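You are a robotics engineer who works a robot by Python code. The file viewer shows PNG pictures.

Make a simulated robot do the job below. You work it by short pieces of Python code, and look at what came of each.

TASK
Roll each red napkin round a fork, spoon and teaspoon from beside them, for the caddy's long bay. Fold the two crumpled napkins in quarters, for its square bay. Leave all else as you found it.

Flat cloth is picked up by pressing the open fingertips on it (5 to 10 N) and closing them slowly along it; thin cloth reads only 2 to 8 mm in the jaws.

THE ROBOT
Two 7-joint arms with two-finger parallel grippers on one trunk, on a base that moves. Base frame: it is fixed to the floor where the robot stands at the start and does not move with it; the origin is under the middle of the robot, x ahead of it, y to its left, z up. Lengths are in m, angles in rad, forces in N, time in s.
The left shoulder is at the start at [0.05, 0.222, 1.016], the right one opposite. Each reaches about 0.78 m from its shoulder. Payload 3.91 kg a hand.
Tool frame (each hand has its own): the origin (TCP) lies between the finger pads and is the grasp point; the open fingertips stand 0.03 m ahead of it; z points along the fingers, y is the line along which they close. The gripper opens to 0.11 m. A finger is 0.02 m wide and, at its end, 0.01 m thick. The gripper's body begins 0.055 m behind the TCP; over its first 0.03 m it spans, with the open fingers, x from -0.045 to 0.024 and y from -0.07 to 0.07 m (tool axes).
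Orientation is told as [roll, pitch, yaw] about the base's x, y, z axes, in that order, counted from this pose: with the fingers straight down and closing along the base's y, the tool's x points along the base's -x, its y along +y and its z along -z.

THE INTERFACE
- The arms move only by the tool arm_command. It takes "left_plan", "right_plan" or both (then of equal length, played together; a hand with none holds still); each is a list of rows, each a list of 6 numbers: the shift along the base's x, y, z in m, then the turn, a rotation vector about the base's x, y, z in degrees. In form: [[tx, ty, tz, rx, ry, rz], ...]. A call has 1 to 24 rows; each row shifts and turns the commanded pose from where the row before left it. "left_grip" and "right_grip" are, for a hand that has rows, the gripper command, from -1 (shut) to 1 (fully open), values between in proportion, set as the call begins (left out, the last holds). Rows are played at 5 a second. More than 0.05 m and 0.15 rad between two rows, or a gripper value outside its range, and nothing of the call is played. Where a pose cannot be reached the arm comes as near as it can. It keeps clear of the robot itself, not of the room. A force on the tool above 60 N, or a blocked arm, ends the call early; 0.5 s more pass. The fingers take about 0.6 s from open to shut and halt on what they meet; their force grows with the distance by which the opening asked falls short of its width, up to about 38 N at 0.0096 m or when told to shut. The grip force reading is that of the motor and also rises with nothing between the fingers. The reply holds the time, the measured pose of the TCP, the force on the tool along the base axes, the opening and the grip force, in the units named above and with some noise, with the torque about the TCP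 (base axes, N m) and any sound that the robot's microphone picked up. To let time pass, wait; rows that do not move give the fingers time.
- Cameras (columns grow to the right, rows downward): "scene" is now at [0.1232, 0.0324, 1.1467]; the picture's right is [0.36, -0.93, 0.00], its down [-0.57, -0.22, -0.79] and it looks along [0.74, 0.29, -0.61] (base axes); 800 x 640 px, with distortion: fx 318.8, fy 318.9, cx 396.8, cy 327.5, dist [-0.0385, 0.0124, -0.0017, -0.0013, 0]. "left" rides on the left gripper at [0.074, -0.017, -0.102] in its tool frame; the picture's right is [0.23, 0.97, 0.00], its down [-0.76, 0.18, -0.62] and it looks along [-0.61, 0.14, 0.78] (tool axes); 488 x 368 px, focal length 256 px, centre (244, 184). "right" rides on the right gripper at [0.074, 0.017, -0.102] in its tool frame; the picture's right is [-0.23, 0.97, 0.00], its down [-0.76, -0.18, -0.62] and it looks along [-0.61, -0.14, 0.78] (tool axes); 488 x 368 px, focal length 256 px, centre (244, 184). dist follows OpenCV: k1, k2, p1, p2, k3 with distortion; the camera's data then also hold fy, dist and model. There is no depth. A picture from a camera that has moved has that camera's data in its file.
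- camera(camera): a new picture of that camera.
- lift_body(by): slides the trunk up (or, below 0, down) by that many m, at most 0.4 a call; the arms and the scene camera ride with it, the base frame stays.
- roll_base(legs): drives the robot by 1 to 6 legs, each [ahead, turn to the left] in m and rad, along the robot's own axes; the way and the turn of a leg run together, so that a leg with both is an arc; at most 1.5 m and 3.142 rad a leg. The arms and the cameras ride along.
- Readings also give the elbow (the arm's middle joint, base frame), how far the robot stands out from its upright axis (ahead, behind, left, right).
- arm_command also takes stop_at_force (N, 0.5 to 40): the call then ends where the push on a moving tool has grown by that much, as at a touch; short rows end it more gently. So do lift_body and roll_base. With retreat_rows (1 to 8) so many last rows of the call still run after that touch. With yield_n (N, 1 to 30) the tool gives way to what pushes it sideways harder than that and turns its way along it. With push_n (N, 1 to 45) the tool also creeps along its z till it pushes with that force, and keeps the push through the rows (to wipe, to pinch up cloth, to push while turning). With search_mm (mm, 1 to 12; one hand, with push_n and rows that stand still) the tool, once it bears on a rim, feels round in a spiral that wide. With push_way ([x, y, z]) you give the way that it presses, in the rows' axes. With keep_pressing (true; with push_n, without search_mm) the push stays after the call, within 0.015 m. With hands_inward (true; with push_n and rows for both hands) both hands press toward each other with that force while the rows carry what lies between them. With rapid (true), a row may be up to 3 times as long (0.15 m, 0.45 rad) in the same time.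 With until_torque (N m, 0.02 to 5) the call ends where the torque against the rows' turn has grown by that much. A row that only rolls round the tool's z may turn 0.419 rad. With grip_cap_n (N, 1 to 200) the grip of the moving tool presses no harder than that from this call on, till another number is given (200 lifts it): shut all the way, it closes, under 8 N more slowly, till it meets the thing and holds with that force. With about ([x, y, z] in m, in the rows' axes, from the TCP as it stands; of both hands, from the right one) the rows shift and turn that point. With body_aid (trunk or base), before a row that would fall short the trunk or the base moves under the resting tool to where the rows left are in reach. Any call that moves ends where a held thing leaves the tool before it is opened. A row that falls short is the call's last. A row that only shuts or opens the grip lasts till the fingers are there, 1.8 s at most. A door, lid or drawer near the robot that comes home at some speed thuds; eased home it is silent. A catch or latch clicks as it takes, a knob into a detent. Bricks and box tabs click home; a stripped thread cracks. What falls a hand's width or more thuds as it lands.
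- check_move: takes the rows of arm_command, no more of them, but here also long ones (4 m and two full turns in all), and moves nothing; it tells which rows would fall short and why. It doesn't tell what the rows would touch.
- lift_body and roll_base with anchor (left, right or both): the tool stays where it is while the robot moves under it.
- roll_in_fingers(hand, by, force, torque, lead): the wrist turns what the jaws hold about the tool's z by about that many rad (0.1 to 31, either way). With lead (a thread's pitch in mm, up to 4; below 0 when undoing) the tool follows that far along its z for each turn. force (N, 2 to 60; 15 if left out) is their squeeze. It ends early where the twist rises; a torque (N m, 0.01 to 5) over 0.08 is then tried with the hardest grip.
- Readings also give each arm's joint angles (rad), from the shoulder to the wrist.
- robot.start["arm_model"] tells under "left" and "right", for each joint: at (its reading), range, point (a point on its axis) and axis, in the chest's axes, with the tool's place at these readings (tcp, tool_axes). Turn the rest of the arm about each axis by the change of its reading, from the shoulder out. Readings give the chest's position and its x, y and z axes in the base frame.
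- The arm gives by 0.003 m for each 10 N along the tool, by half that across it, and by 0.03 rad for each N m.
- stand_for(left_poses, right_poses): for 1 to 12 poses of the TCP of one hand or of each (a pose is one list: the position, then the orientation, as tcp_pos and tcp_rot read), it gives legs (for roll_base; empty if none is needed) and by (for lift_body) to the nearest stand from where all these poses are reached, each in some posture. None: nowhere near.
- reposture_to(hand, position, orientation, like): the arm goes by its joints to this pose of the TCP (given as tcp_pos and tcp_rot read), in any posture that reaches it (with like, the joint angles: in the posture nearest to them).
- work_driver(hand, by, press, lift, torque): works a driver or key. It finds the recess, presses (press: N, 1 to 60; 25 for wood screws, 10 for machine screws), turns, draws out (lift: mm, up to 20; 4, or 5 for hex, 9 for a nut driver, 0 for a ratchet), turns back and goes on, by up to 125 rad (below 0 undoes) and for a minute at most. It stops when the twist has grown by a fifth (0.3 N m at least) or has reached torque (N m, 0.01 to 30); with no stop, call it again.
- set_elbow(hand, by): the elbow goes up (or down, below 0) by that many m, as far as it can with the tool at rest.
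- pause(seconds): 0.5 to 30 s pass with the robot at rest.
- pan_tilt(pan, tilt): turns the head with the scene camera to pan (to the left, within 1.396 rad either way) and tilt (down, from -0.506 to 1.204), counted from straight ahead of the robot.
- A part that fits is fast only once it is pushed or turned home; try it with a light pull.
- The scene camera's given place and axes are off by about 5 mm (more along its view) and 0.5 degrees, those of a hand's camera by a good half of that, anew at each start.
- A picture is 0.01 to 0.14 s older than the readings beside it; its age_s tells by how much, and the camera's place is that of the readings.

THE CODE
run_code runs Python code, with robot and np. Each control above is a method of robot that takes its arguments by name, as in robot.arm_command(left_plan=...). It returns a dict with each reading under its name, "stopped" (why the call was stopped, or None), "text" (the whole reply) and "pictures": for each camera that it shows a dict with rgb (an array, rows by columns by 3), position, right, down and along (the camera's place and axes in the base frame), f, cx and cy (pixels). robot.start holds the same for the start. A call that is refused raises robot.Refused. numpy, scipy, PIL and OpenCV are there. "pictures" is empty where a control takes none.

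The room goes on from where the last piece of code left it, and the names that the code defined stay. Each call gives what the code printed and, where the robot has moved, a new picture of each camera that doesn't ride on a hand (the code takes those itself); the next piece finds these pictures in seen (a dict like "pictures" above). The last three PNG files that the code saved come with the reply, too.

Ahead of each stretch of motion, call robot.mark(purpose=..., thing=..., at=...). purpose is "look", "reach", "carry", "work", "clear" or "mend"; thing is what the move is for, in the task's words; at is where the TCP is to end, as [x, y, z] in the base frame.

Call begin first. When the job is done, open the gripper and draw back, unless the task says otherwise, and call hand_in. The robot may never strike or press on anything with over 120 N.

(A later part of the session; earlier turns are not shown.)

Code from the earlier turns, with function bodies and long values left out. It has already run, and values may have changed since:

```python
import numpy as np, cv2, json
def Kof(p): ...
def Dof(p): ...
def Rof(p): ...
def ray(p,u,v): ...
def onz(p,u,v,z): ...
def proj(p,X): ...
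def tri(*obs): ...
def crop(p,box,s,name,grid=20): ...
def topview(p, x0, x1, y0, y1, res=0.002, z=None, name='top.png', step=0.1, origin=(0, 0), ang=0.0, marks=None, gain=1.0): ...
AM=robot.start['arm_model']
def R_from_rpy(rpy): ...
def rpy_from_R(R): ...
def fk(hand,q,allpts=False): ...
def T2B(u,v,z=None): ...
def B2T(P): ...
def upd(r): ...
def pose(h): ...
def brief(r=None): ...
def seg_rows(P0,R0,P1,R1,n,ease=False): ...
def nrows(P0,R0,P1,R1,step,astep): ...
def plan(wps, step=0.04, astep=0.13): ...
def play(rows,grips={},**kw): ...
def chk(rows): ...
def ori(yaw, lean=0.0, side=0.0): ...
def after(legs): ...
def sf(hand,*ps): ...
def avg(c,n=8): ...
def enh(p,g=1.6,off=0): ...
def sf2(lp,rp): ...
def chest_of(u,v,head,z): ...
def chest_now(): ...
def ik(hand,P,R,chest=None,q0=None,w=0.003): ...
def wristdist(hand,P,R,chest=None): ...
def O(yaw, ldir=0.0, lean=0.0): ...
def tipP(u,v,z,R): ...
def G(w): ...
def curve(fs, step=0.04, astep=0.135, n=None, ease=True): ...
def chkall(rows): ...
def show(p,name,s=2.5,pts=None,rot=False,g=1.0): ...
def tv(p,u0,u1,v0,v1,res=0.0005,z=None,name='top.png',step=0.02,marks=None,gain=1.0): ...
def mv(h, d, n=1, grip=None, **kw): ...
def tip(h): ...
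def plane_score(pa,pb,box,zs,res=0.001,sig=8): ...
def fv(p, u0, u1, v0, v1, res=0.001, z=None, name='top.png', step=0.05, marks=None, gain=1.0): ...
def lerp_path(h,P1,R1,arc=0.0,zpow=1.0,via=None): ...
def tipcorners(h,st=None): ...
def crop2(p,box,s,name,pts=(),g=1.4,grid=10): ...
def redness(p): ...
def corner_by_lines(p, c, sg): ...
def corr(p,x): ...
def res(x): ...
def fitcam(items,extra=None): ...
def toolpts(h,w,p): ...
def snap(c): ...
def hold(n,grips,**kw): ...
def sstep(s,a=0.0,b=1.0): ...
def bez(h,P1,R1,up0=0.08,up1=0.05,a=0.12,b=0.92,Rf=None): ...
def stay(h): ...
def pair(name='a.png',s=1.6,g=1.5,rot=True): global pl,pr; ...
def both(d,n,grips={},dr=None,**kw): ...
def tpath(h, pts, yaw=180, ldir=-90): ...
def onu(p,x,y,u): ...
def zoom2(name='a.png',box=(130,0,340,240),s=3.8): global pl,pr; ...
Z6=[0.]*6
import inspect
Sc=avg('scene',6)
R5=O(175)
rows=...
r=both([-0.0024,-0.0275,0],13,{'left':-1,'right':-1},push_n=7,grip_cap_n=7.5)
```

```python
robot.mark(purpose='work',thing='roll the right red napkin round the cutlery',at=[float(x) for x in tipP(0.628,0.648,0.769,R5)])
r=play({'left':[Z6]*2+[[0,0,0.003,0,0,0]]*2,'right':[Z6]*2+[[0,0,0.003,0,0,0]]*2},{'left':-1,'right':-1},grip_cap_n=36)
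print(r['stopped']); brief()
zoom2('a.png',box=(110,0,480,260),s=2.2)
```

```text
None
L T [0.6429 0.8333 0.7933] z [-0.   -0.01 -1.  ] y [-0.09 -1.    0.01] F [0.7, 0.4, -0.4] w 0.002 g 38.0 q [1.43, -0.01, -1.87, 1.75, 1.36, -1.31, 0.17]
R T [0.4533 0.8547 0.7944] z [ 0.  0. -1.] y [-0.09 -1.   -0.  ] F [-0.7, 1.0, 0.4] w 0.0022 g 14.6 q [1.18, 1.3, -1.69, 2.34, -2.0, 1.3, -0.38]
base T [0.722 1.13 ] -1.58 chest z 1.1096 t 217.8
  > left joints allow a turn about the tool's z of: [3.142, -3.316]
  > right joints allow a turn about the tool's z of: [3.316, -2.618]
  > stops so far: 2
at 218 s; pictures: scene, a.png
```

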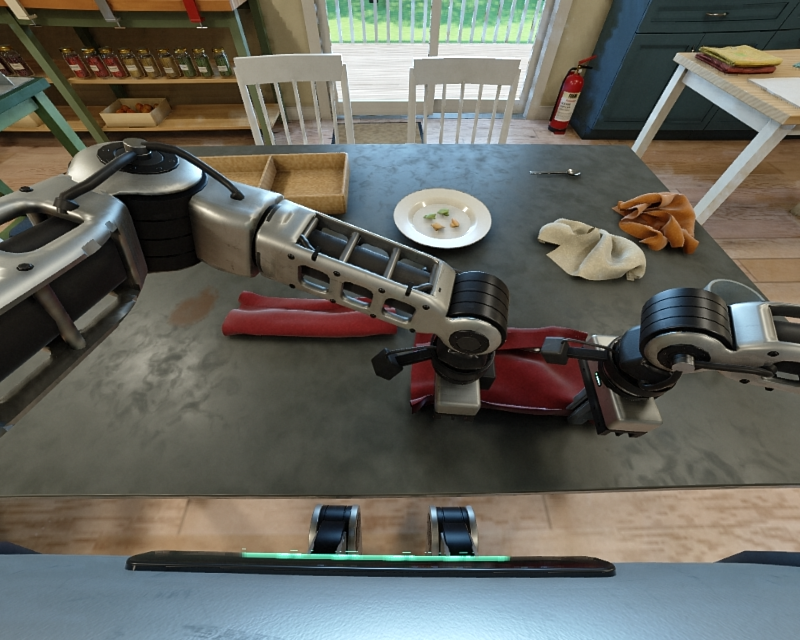

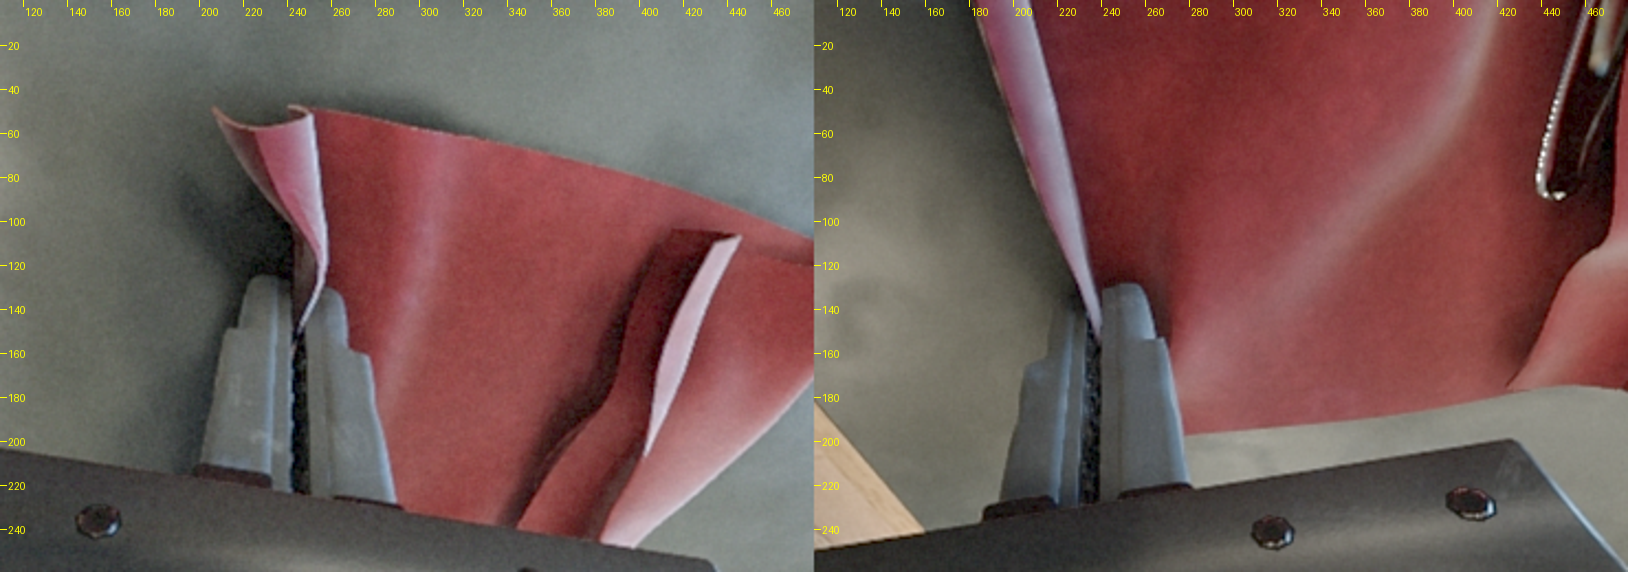

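```python
fl=tpath('left',[(0.642,0.829,0.80,0),(0.640,0.797,0.837,-2),(0.638,0.742,0.854,-5),(0.636,0.693,0.838,-8),(0.634,0.671,0.80,-10)],yaw=177)
fr=tpath('right',[(0.452,0.850,0.805,0),(0.450,0.813,0.848,-2),(0.448,0.75,0.867,-5),(0.446,0.693,0.848,-8),(0.444,0.667,0.803,-10)],yaw=177)
rows=curve({'left':fl,'right':fr},step=0.018)
print(len(rows['left']),chkall(rows))
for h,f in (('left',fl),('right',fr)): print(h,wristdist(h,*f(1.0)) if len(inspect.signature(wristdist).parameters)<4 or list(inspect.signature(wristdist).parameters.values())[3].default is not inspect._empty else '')
```

```text
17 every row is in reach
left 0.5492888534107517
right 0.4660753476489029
at 218 s; pictures: scene
```

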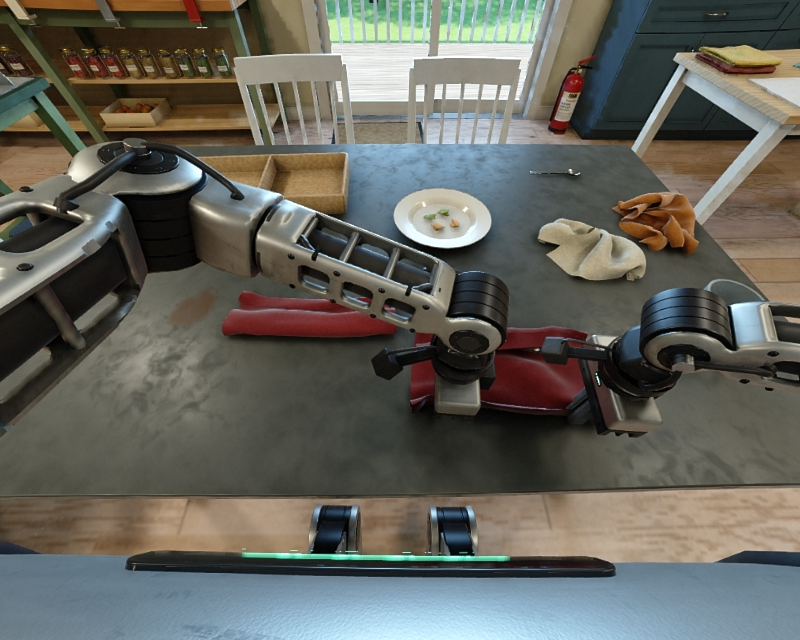

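```python
r=play(rows)
print(r['stopped']); brief()
pair('a.png',g=1.6)
Sc=snap('scene'); fv(Sc,0.30,1.10,0.55,0.95,0.0007,name='b.png',step=0.05,gain=1.2)
```

```text
None
L T [0.6345 0.6657 0.8292] z [-0.    0.18 -0.98] y [-0.05 -0.98 -0.18] F [0.7, -0.2, -0.1] w 0.002 g 37.9 q [1.42, -0.17, -1.67, 0.85, 1.66, -1.5, -0.6]
R T [0.4441 0.6609 0.8325] z [-0.01  0.17 -0.99] y [-0.05 -0.98 -0.17] F [-0.2, -0.8, 0.4] w 0.0022 g 14.7 q [1.37, 0.81, -1.56, 1.44, -1.6, 1.57, -0.9]
base T [0.722 1.13 ] -1.58 chest z 1.1092 t 221.9
  > left joints allow a turn about the tool's z of: [2.269, -3.665]
  > right joints allow a turn about the tool's z of: [3.84, -2.094]
  > stops so far: 2
at 222 s; pictures: scene, a.png, b.png
```

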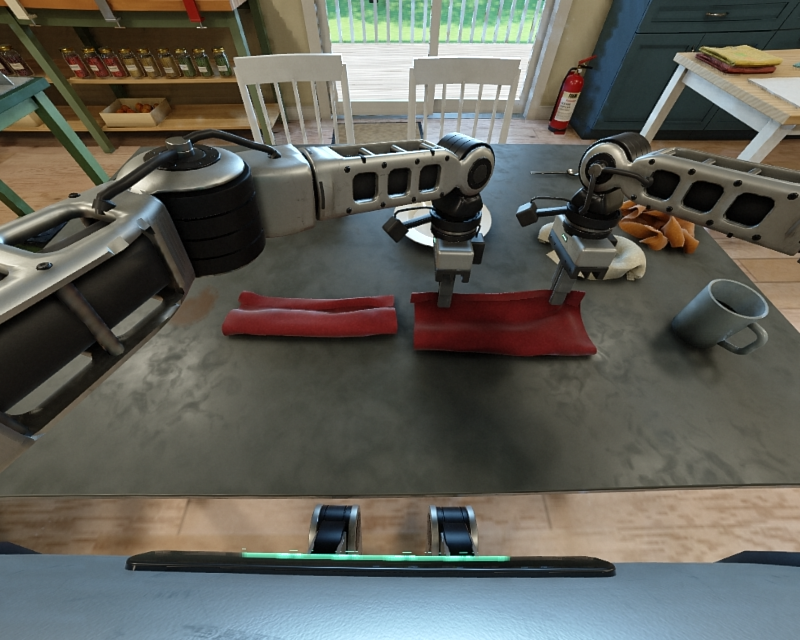

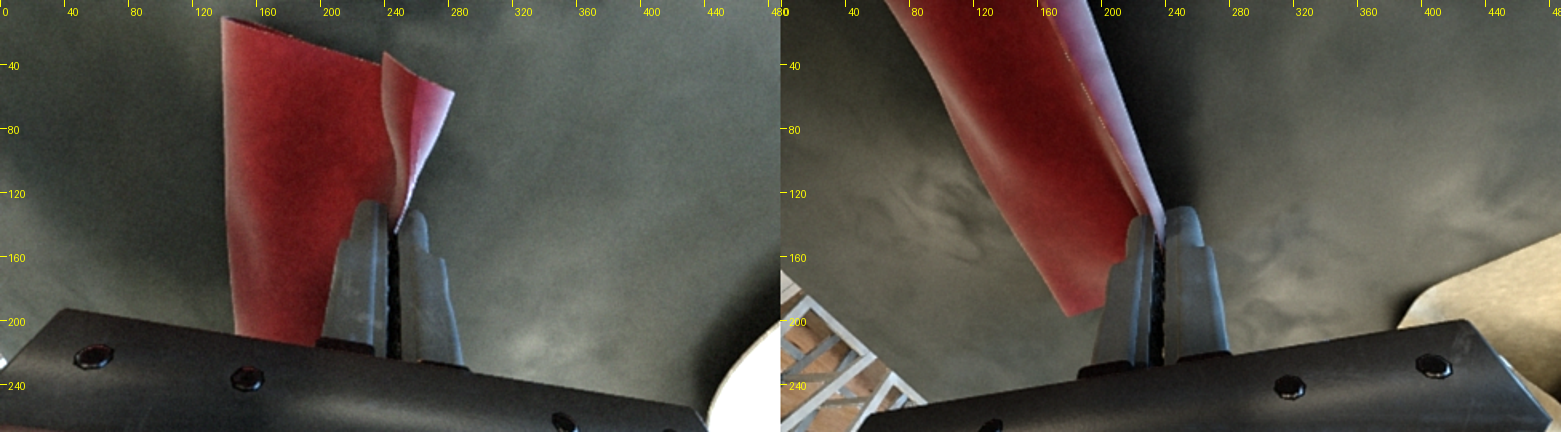

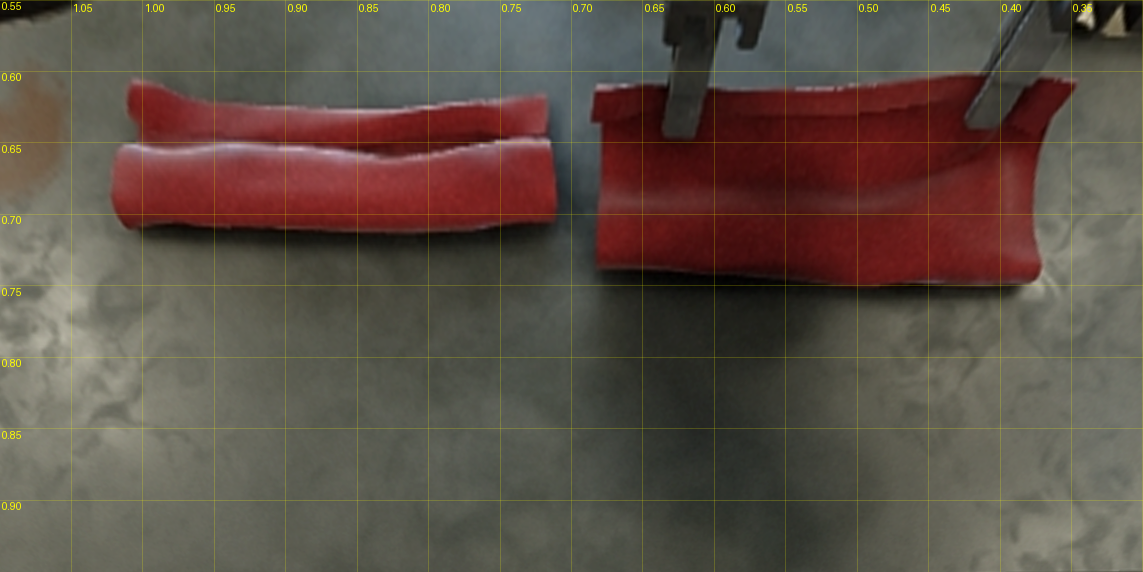

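```python
fl=tpath('left',[(0.6335,0.657,0.784,-10),(0.633,0.651,0.769,-10)],yaw=177)
fr=tpath('right',[(0.4435,0.654,0.785,-10),(0.443,0.649,0.769,-10)],yaw=177)
rows=curve({'left':fl,'right':fr},step=0.011)
print(len(rows['left']),chkall(rows))
r=play(rows)
print(r['stopped']); brief()
pair('a.png',g=1.6)
Sc=snap('scene'); fv(Sc,0.30,1.10,0.55,0.95,0.0007,name='b.png',step=0.05,gain=1.2)
```

```text
5 every row is in reach
None
L T [0.6334 0.6458 0.7987] z [-0.    0.17 -0.99] y [-0.05 -0.98 -0.17] F [2.0, 1.8, -1.0] w 0.002 g 37.7 q [1.35, -0.26, -1.68, 0.6, 1.63, -1.47, -0.74]
R T [0.4425 0.6442 0.7993] z [ 0.    0.18 -0.98] y [-0.05 -0.98 -0.18] F [0.0, -1.3, 1.1] w 0.0022 g 14.8 q [1.31, 0.74, -1.57, 1.29, -1.61, 1.51, -0.97]
base T [0.722 1.13 ] -1.58 chest z 1.1092 t 223.4
  > left joints allow a turn about the tool's z of: [2.269, -3.665]
  > right joints allow a turn about the tool's z of: [4.014, -1.92]
  > stops so far: 2
at 223 s; pictures: scene, a.png, b.png
```

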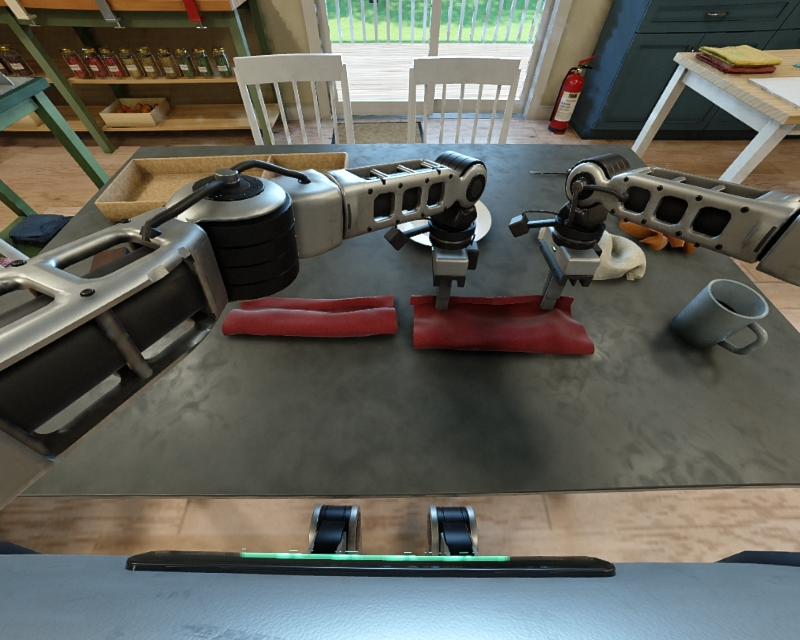

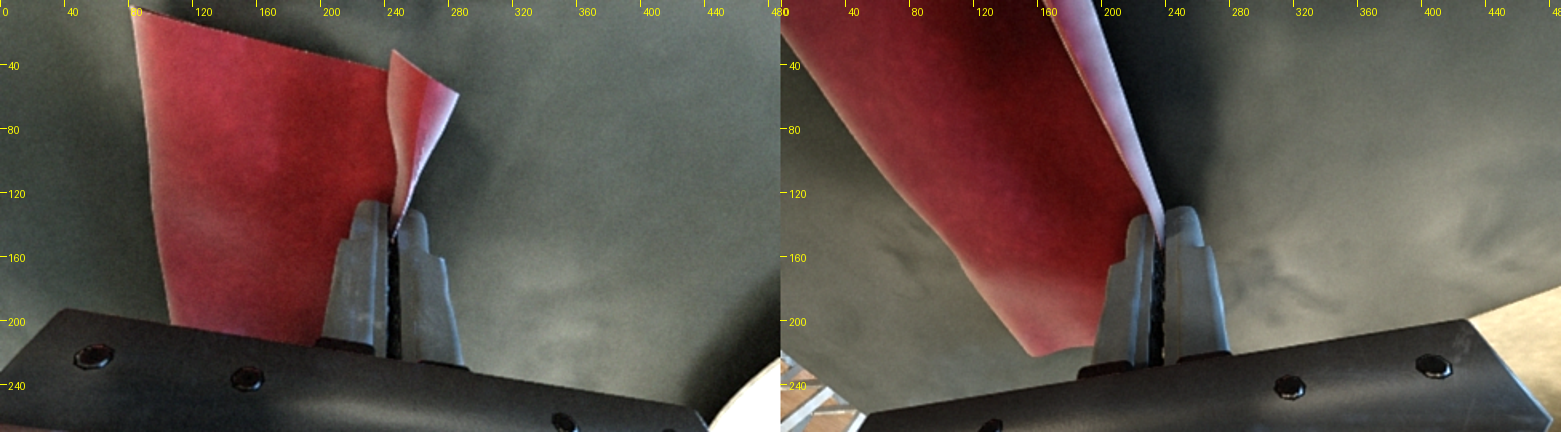

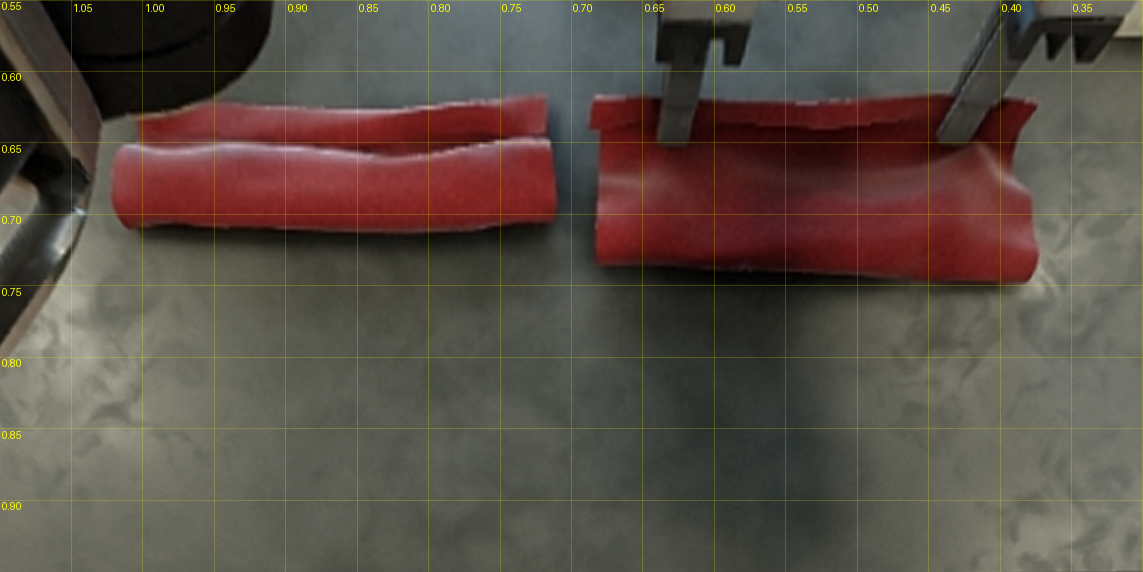

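```python
fl=tpath('left',[(0.633,0.639,0.768,-5)],yaw=177)
fr=tpath('right',[(0.443,0.637,0.768,-5)],yaw=177)
rows=curve({'left':fl,'right':fr},step=0.006,astep=0.04)
print(len(rows['left']),chkall(rows))
r=play(rows)
print(r['stopped'])
robot.mark(purpose='clear',thing='right red napkin',at=[float(x) for x in tipP(0.443,0.61,0.83,O(177))])
fl=tpath('left',[(0.633,0.632,0.771,-3),(0.634,0.612,0.782,3),(0.638,0.61,0.83,6)],yaw=177)
fr=tpath('right',[(0.443,0.630,0.771,-3),(0.444,0.612,0.782,0),(0.452,0.61,0.83,0)],yaw=177)
rows=curve({'left':fl,'right':fr},step=0.012)
rows={h:[Z6]+rows[h] for h in rows}
print(len(rows['left']),chkall(rows))
r=play(rows,{'left':G(0.026),'right':G(0.026)})
print(r['stopped']); brief()
pair('a.png',g=1.6)
Sc=snap('scene'); fv(Sc,0.30,1.10,0.55,0.95,0.0007,name='b.png',step=0.05,gain=1.2)
```

```text
4 every row is in reach
None
9 every row is in reach
None
L T [0.6373 0.6135 0.8599] z [-0.  -0.1 -1. ] y [-0.05 -0.99  0.1 ] F [0.2, 0.2, -1.4] w 0.026 g 0.0 q [1.52, -0.14, -1.73, 0.91, 1.53, -1.37, -0.54]
R T [0.4517 0.6093 0.8598] z [-0.    0.01 -1.  ] y [-0.05 -1.   -0.  ] F [-0.5, -0.5, -0.9] w 0.0263 g 0.0 q [1.41, 0.75, -1.52, 1.36, -1.67, 1.5, -0.92]
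base T [0.722 1.13 ] -1.58 chest z 1.1104 t 227.2
  > left joints allow a turn about the tool's z of: [2.443, -3.491]
  > right joints allow a turn about the tool's z of: [3.84, -2.094]
  > stops so far: 2
at 227 s; pictures: scene, a.png, b.png
```

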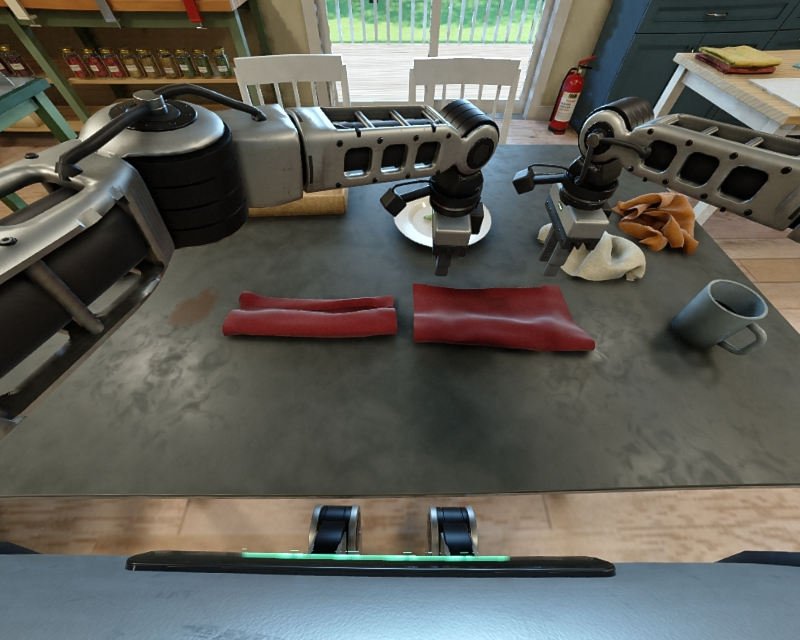

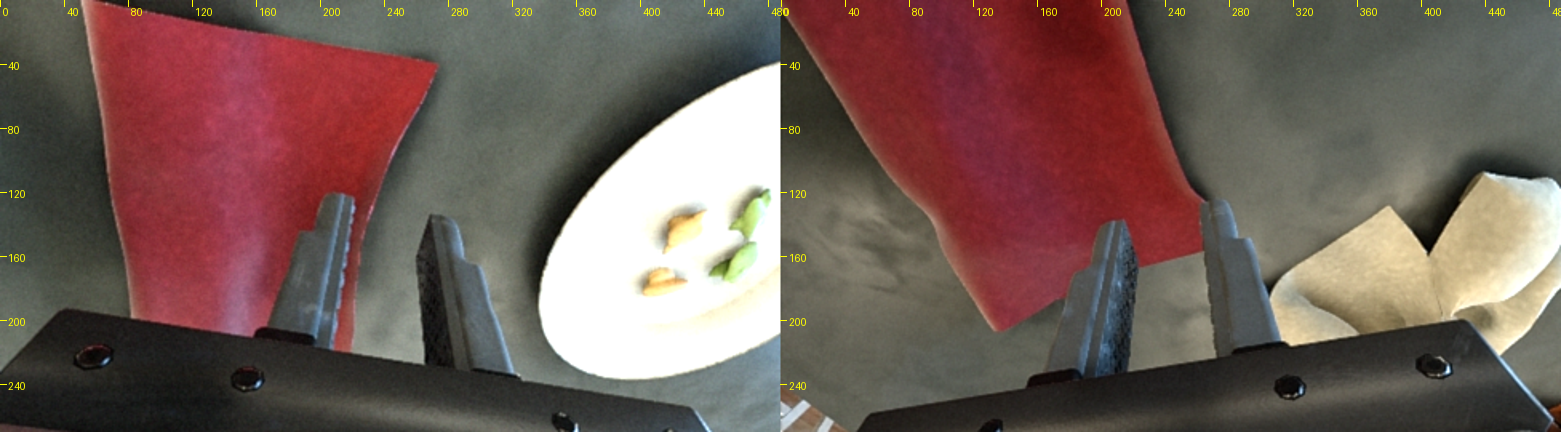

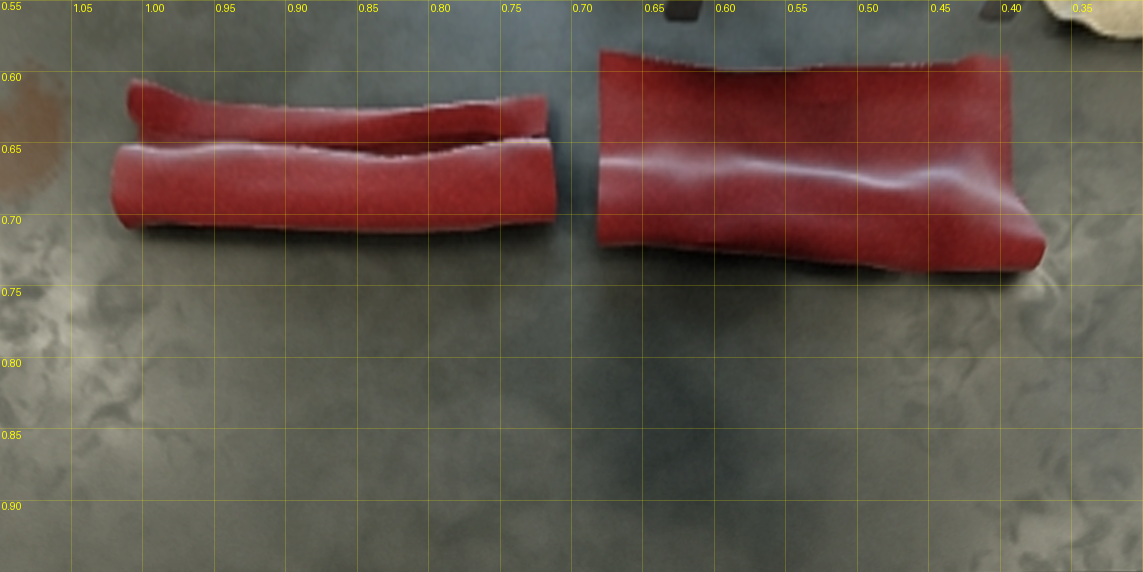

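```python
print(np.round(AM['right']['range'],2)); print(np.round(AM['left']['range'],2))
for (u,v,h,z) in [(1.06,1.135,0,1.02),(1.06,1.135,0,1.08),(1.06,1.135,-0.2,1.04),(1.0,1.135,-0.2,1.04)]:
    ch=chest_of(u,v,h,z); print('stand',u,v,h,z)
    q0=np.array([0.3,1.4,-1.5,1.0,-1.6,1.5,-0.9])
    for (tu,tv_,tz,l) in [(1.21,0.245,0.775,30),(1.21,0.245,0.775,36),(1.21,0.31,0.77,15),(1.21,0.31,0.77,22),(0.865,0.69,0.763,0),(0.865,0.69,0.86,0)]:
        R=O(180,-90,l); P=tipP(tu,tv_,tz,R)
        best=None
        for q in ([1.41,0.75,-1.52,1.36,-1.67,1.5,-0.92],[0.3,1.4,-1.5,1.0,-1.6,1.5,-0.9],[1.4,2.3,-1.5,1.3,-1.6,1.5,-0.9],[0,1.2,0,1.5,0,0,0]):
            s=ik('right',P,R,ch,q)
            if best is None or s[1]<best[1]-1e-4: best=s
        print('  ',tu,tv_,tz,l,round(wristdist('right',P,R,ch),3),np.round(best[0],2),round(best[1],4))
for l in (25,32,40):
    R=O(180,-90,l); print(l,sf2(None,[(B2T(tipP(1.21,0.245,0.775,R)),R)]))
```

```text
[[-1.15  2.97]
 [-0.4   2.57]
 [-2.57  2.57]
 [ 0.03  2.51]
 [-2.86  2.86]
 [-2.01  2.01]
 [-3.    3.  ]]
[[-1.15  2.97]
 [-0.4   2.57]
 [-2.57  2.57]
 [ 0.03  2.51]
 [-2.86  2.86]
 [-2.01  2.01]
 [-3.    3.  ]]
stand 1.06 1.135 0 1.02
   1.21 0.245 0.775 30 0.57 [ 1.36  1.68 -1.76  0.63 -1.53  0.91 -0.96] 0.0001
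   1.21 0.245 0.775 36 0.552 [ 1.36  1.77 -1.78  0.83 -1.72  0.81 -0.74] 0.0001
   1.21 0.31 0.77 15 0.556 [ 1.44  1.77 -1.68  0.79 -1.53  1.2  -0.96] 0.0
   1.21 0.31 0.77 22 0.532 [ 1.43  1.86 -1.69  1.01 -1.67  1.09 -0.78] 0.0001
   0.865 0.69 0.763 0 0.333 [-0.2   1.94 -2.54  2.07 -1.73 -1.07 -0.31] 0.0004
   0.865 0.69 0.86 0 0.337 [-0.62  1.9  -2.54  2.06 -1.83 -1.48 -0.28] 0.0004
stand 1.06 1.135 0 1.08
   1.21 0.245 0.775 30 0.578 [ 0.45  1.54 -1.27  0.48 -1.09  0.72 -1.05] 0.0001
   1.21 0.245 0.775 36 0.562 [ 1.15  1.64 -1.97  0.72 -1.39  0.58 -0.74] 0.0001
   1.21 0.31 0.77 15 0.564 [ 1.31  1.68 -1.94  0.71 -1.2   0.98 -1.  ] 0.0001
   1.21 0.31 0.77 22 0.541 [ 1.35  1.78 -1.92  0.94 -1.47  0.87 -0.77] 0.0001
   0.865 0.69 0.763 0 0.345 [-1.12  1.69 -1.64  2.02 -1.45 -1.21 -0.36] 0.0001
   0.865 0.69 0.86 0 0.331 [-0.33  1.97 -2.54  2.08 -1.8  -1.18 -0.28] 0.0005
stand 1.06 1.135 -0.2 1.04
   1.21 0.245 0.775 30 0.576 [ 1.26  1.36 -1.54  0.53 -1.69  0.94 -0.92] 0.0001
   1.21 0.245 0.775 36 0.559 [ 1.26  1.45 -1.6   0.75 -1.83  0.85 -0.69] 0.0
   1.21 0.31 0.77 15 0.563 [ 1.32  1.45 -1.54  0.72 -1.59  1.2  -0.9 ] 0.0
   1.21 0.31 0.77 22 0.539 [ 1.33  1.55 -1.59  0.95 -1.71  1.09 -0.71] 0.0
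   0.865 0.69 0.763 0 0.301 [ 0.09  2.38 -2.21  2.2  -2.14 -0.42 -0.06] 0.0003
   0.865 0.69 0.86 0 0.298 [-0.25  2.54 -2.2   2.18  0.78  0.8  -2.97] 0.0093
stand 1.0 1.135 -0.2 1.04
   1.21 0.245 0.775 30 0.594 [ 1.32  1.08 -1.51  0.15 -1.69  0.95 -1.04] 0.0055
   1.21 0.245 0.775 36 0.578 [ 1.29  1.23 -1.57  0.49 -1.84  0.89 -0.75] 0.0001
   1.21 0.31 0.77 15 0.581 [ 1.35  1.21 -1.48  0.43 -1.65  1.24 -0.95] 0.0002
   1.21 0.31 0.77 22 0.558 [ 1.33  1.36 -1.54  0.77 -1.75  1.13 -0.71] 0.0
   0.865 0.69 0.763 0 0.265 [ 0.01  2.45 -1.97  2.34 -2.07 -0.28  0.  ] 0.0004
   0.865 0.69 0.86 0 0.262 [-0.6   2.54 -1.98  2.26  0.98  0.97 -2.97] 0.0214
25 ((array([ 1.761, -0.079]), -2.104), -0.1)
32 None
40 None
at 227 s; pictures: scene
```

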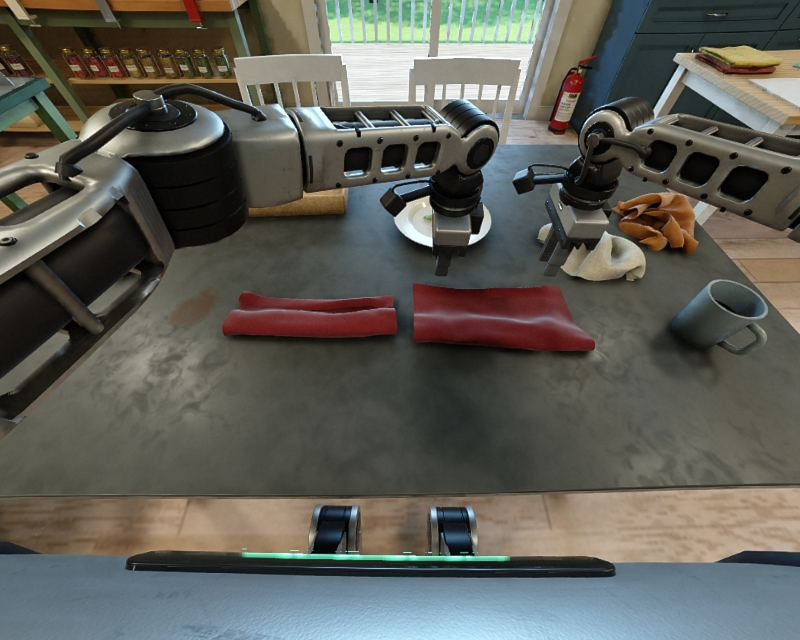

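```python
import time
t0=time.time()
for (tu,tv_,l) in [(1.21,0.31,20),(1.21,0.31,30),(1.21,0.31,40),(1.21,0.27,30),(1.21,0.27,45),(1.21,0.245,50),(1.21,0.35,30),(1.21,0.40,30),(0.94,0.28,30),(0.94,0.28,40),(0.94,0.33,30)]:
    R=O(180,-90,l); print(tu,tv_,l,sf2(None,[(B2T(tipP(tu,tv_,0.775,R)),R)]),round(time.time()-t0,1))
```

```text
1.21 0.31 20 None 0.2
1.21 0.31 30 None 0.4
1.21 0.31 40 ((array([1.248, 1.2  ]), -0.532), -0.1) 0.6
1.21 0.27 30 None 0.8
1.21 0.27 45 ((array([1.098, 1.202]), -0.01), -0.2) 1.0
1.21 0.245 50 None 1.2
1.21 0.35 30 ((array([1.248, 1.2  ]), -0.532), -0.1) 1.4
1.21 0.4 30 ((array([1.248, 1.2  ]), -0.532), -0.1) 1.7
0.94 0.28 30 ((array([0.872, 1.129]), -0.009), -0.3) 1.9
0.94 0.28 40 ((array([0.872, 1.129]), -0.009), -0.3) 2.1
0.94 0.33 30 ((array([0.872, 1.129]), -0.009), -0.3) 2.3
at 227 s; pictures: scene
```

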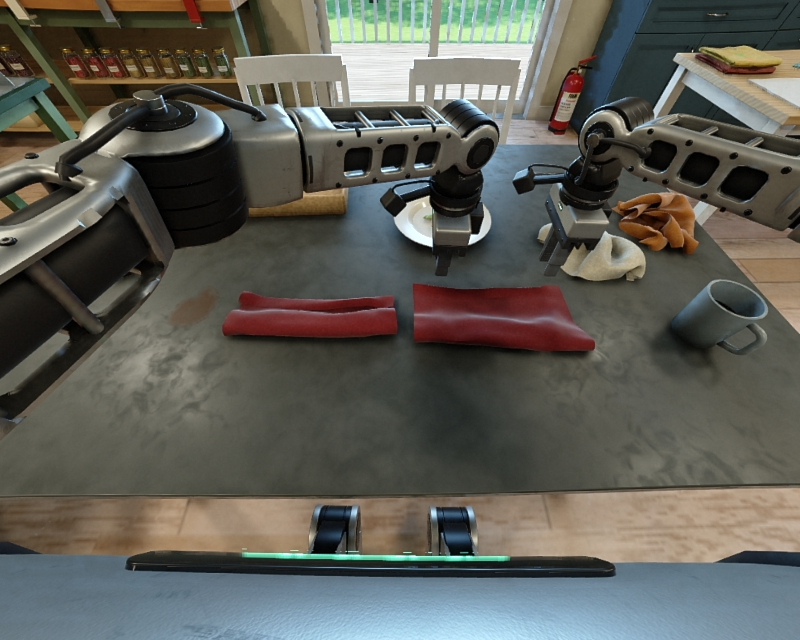

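```python
res={}
for tu in np.arange(0.95,1.36,0.04):
    for tv_,l in [(0.27,30),(0.30,30),(0.245,40),(0.33,30),(0.29,42)]:
        R=O(180,-90,l); s=sf2(None,[(B2T(tipP(tu,tv_,0.775,R)),R)])
        if s: res.setdefault((tuple(s[0][0]),s[0][1]),[]).append((round(tu,2),tv_,l,s[1]))
for k,v in sorted(res.items()): print([float(x) for x in k[0]],float(k[1]),[(float(a),b,c,d) for a,b,c,d in v])
```

```text
[0.872, 1.129] -0.009 [(0.95, 0.27, 30, -0.3), (0.95, 0.3, 30, -0.3), (0.95, 0.245, 40, -0.3), (0.95, 0.33, 30, -0.3), (0.95, 0.29, 42, -0.3), (0.99, 0.27, 30, -0.3), (0.99, 0.3, 30, -0.3), (0.99, 0.245, 40, -0.3), (0.99, 0.33, 30, -0.3), (0.99, 0.29, 42, -0.3), (1.03, 0.3, 30, -0.3), (1.03, 0.245, 40, -0.3), (1.03, 0.33, 30, -0.3), (1.03, 0.29, 42, -0.3), (1.07, 0.3, 30, -0.3), (1.07, 0.245, 40, -0.3), (1.07, 0.33, 30, -0.3), (1.07, 0.29, 42, -0.3), (1.11, 0.3, 30, -0.3), (1.11, 0.33, 30, -0.3), (1.11, 0.29, 42, -0.3), (1.15, 0.33, 30, -0.3), (1.15, 0.29, 42, -0.3), (1.19, 0.29, 42, -0.3)]
[1.248, 1.2] -0.532 [(1.19, 0.33, 30, -0.1), (1.23, 0.33, 30, -0.1), (1.23, 0.29, 42, -0.1)]
[1.323, 1.199] -0.533 [(1.27, 0.33, 30, -0.1), (1.27, 0.29, 42, -0.1), (1.31, 0.33, 30, -0.1), (1.31, 0.29, 42, -0.1)]
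[1.398, 1.199] -0.533 [(1.35, 0.33, 30, -0.1), (1.35, 0.29, 42, -0.1)]
[1.761, -0.079] -2.627 [(1.27, 0.3, 30, -0.1)]
[1.761, -0.079] -2.104 [(1.27, 0.27, 30, -0.1), (1.27, 0.245, 40, -0.1), (1.31, 0.27, 30, -0.1), (1.31, 0.3, 30, -0.1), (1.31, 0.245, 40, -0.1), (1.35, 0.27, 30, 0.0), (1.35, 0.3, 30, -0.1), (1.35, 0.245, 40, 0.0)]
at 227 s; pictures: scene
```

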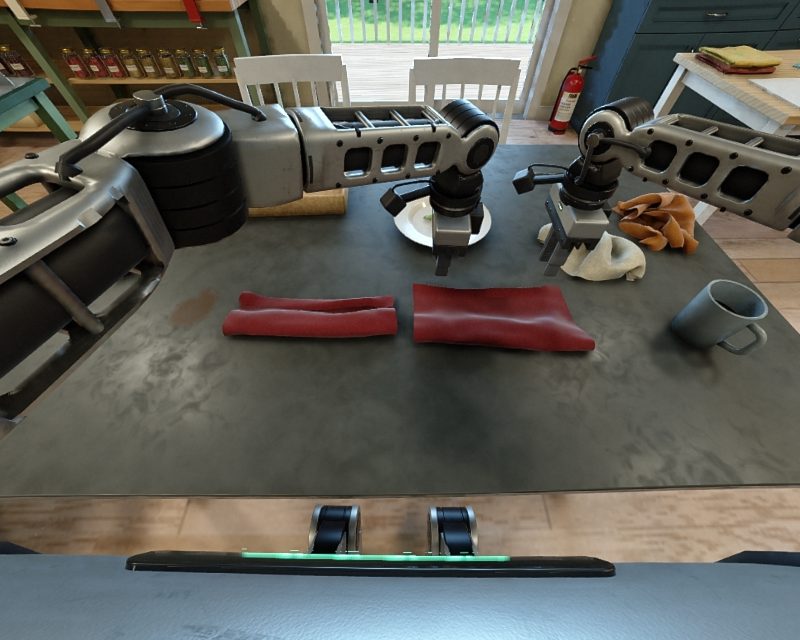

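```python
def room(u,v,h,z,d=0.735):
    c,Rc=chest_of(u,v,h,z); a={}
    for hand,sg in (('left',1),('right',-1)):
        ps=[]
        for dirv in ([1,0,0],[0,sg,0],[-0.5,sg*0.866,0],[0.5,0,0.866],[0.5,0,-0.866]):
            dv=Rc@np.array(dirv,float); P=c+Rc@np.array([0.05,sg*0.222,0])+d*dv
            x=np.cross(dv,[0.1,0.05,1.]); x/=np.linalg.norm(x); R=np.stack([np.cross(x,dv),x,dv],1)
            ps.append([float(t) for t in list(P)+list(rpy_from_R(R))])
        a[hand+'_poses']=ps
    r=robot.stand_for(**a)
    return (after(r['legs']),r['by']) if r.get('legs') is not None else None
for h in (-1.58,-1.056,-0.533,-0.009):
    for (u,v) in [(0.722,1.13),(0.722,1.205),(0.872,1.129),(0.947,1.128),(1.022,1.127),(1.097,1.127),(1.022,1.202)]:
        print(h,u,v,room(u,v,h,1.11),room(u,v,h,1.01))
```

```text
-1.58 0.722 1.13 ((array([0.722, 1.13 ]), -1.58), 0.0) ((array([0.722, 1.13 ]), -1.58), -0.1)
-1.58 0.722 1.205 ((array([0.723, 1.205]), -1.58), 0.0) ((array([0.723, 1.205]), -1.58), -0.1)
-1.58 0.872 1.129 ((array([0.872, 1.129]), -1.58), 0.0) ((array([0.872, 1.129]), -1.58), -0.1)
-1.58 0.947 1.128 ((array([0.947, 1.128]), -1.58), 0.0) ((array([0.947, 1.128]), -1.58), -0.1)
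-1.58 1.022 1.127 ((array([1.022, 1.128]), -1.58), 0.0) ((array([1.022, 1.128]), -1.58), -0.1)
-1.58 1.097 1.127 ((array([1.097, 1.127]), -1.58), 0.0) ((array([1.097, 1.127]), -1.58), -0.1)
-1.58 1.022 1.202 ((array([1.023, 1.203]), -1.58), 0.0) ((array([1.023, 1.203]), -1.58), -0.1)
-1.056 0.722 1.13 None None
-1.056 0.722 1.205 ((array([0.723, 1.205]), -1.056), 0.0) ((array([0.723, 1.205]), -1.056), -0.1)
-1.056 0.872 1.129 None None
-1.056 0.947 1.128 None None
-1.056 1.022 1.127 None None
-1.056 1.097 1.127 None None
-1.056 1.022 1.202 ((array([1.023, 1.203]), -1.056), 0.0) ((array([1.023, 1.203]), -1.056), -0.1)
-0.533 0.722 1.13 None None
-0.533 0.722 1.205 ((array([0.723, 1.205]), -0.533), 0.0) ((array([0.723, 1.205]), -0.533), -0.1)
-0.533 0.872 1.129 None None
-0.533 0.947 1.128 None None
-0.533 1.022 1.127 None None
-0.533 1.097 1.127 None None
-0.533 1.022 1.202 ((array([1.023, 1.203]), -0.532), 0.0) ((array([1.023, 1.203]), -0.532), -0.1)
-0.009 0.722 1.13 None None
-0.009 0.722 1.205 ((array([0.723, 1.205]), -0.009), 0.0) ((array([0.723, 1.205]), -0.009), -0.1)
-0.009 0.872 1.129 None None
-0.009 0.947 1.128 None None
-0.009 1.022 1.127 None None
-0.009 1.097 1.127 None None
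-0.009 1.022 1.202 ((array([1.023, 1.203]), -0.009), 0.0) ((array([1.023, 1.203]), -0.009), -0.1)
at 227 s; pictures: scene
```

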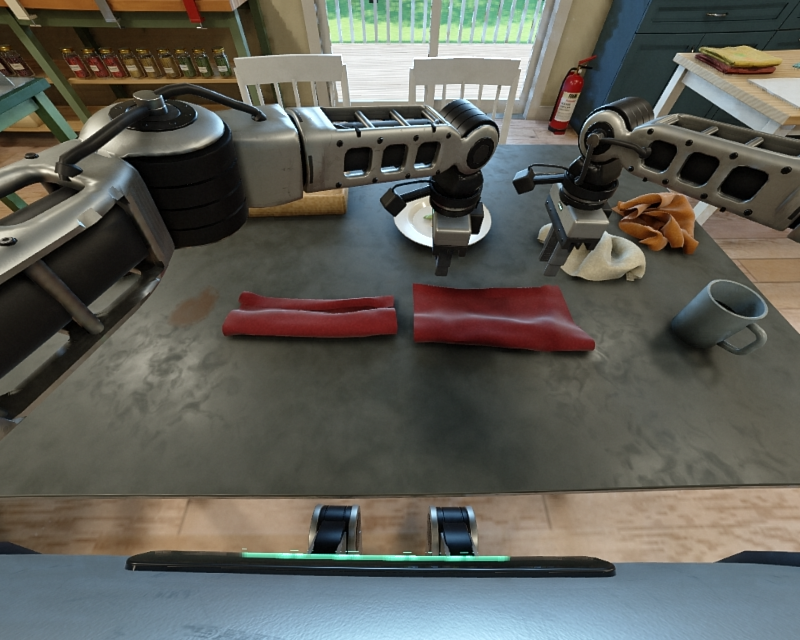

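```python
for z in (1.21,1.11,1.01,0.91,0.81,0.76):
    print(z,[(u,room(u,1.13-(u-0.722)*0.009,-0.009,z)) for u in (0.722,0.872,1.022)],room(0.722,1.13,-0.533,z), room(0.722,1.055,-1.58,z))
print(robot.start['text'][:3000])
```

```text
1.21 [(0.722, None), (0.872, None), (1.022, None)] None None
1.11 [(0.722, None), (0.872, None), (1.022, None)] None None
1.01 [(0.722, None), (0.872, None), (1.022, None)] None None
0.91 [(0.722, None), (0.872, None), (1.022, None)] None None
0.81 [(0.722, ((array([0.722, 1.13 ]), -0.009), -0.3)), (0.872, ((array([0.872, 1.129]), -0.009), -0.3)), (1.022, None)] None None
0.76 [(0.722, None), (0.872, None), (1.022, None)] None None
time_s: 0.0
left_tcp_pos: [0.3514, 0.2869, 0.9491]
left_tcp_rot: [-0.003, 0.003, 0.0]
left_ft_force: [0.0, 0.0, 0.0]
left_moment: [0.0, 0.0, 0.0]
left_width: 0.11
left_finger_force: 0.2
left_joint angles: [2.26, 1.19, -1.922, 2.073, 1.932, -1.71, 0.866]
left_elbow: [0.153, 0.492, 1.092]
right_tcp_pos: [0.4027, -0.0267, 1.0047]
right_tcp_rot: [0.0, 0.0, 0.0]
right_ft_force: [0.0, 0.0, 0.0]
right_moment: [0.0, 0.0, 0.0]
right_width: 0.11
right_finger_force: 0.0
right_joint angles: [2.007, 0.312, -1.529, 1.578, -1.15, 1.738, -1.833]
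right_elbow: [0.312, -0.295, 1.139]
trunk travel left (down, up): [-0.258, 0.225]
robot x, y, heading: [-0.0016, -0.0009, -0.004]
stands out: [0.45, 0.29, 0.56, 0.35]
chest position: [-0.0, -0.0, 1.0158]
chest axes: [[1.0, 0.0, 0.0], [0.0, 1.0, 0.0], [0.0, 0.0, 1.0]]
head pan, tilt: [0.372, 0.658]
at 227 s; pictures: scene
```

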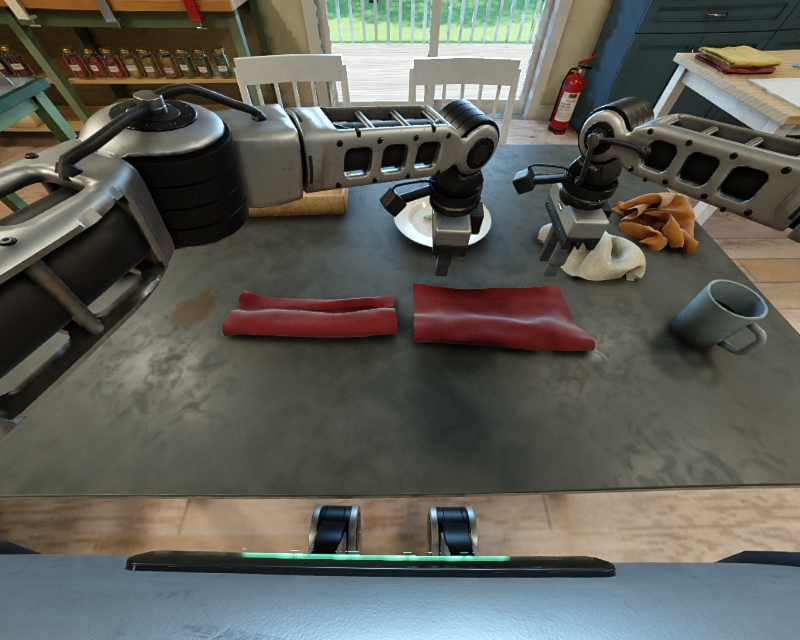

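```python
RL=O(105,100,30); PL=tipP(0.90,0.80,0.92,RL)
Rg=O(177); Pg=tipP(0.545,0.695,0.805,Rg)
robot.mark(purpose='reach',thing='right red roll',at=[float(x) for x in tipP(0.545,0.695,0.763,Rg)])
fr0=bez('right',Pg,Rg,0.02,0.03)
rows=curve({'left':bez('left',PL,RL,[0.05,0,0.05],0.0,a=0.15,b=1.0),'right':lambda s:fr0(float(np.clip((s-0.15)/0.85,0,1)))},step=0.04)
print(len(rows['left']),chkall(rows))
r=play(rows,{'right':G(0.10)})
print(r['stopped']); brief()
pl=avg('left',4); pr=avg('right',4)
show(pl,'a.png',s=2.6,g=1.3); show(pr,'b.png',s=2.2,g=1.5)
```

```text
13 every row is in reach
None
L T [0.903  0.7855 0.9455] z [-0.09  0.49 -0.87] y [-0.97 -0.25 -0.04] F [1.7, 0.2, 0.7] w 0.026 g 0.1 q [1.53, 0.86, -1.53, 1.84, 2.04, -1.78, -1.82]
R T [0.5452 0.6957 0.8345] z [ 0. -0. -1.] y [-0.05 -1.    0.  ] F [-1.9, -0.8, 0.2] w 0.0998 g 0.0 q [1.34, 0.74, -1.56, 1.78, -1.77, 1.46, -0.48]
base T [0.722 1.13 ] -1.58 chest z 1.112 t 230.3
  > left joints allow a turn about the tool's z of: [1.222, -5.236]
  > right joints allow a turn about the tool's z of: [3.491, -2.443]
  > stops so far: 2
at 230 s; pictures: scene, a.png, b.png
```

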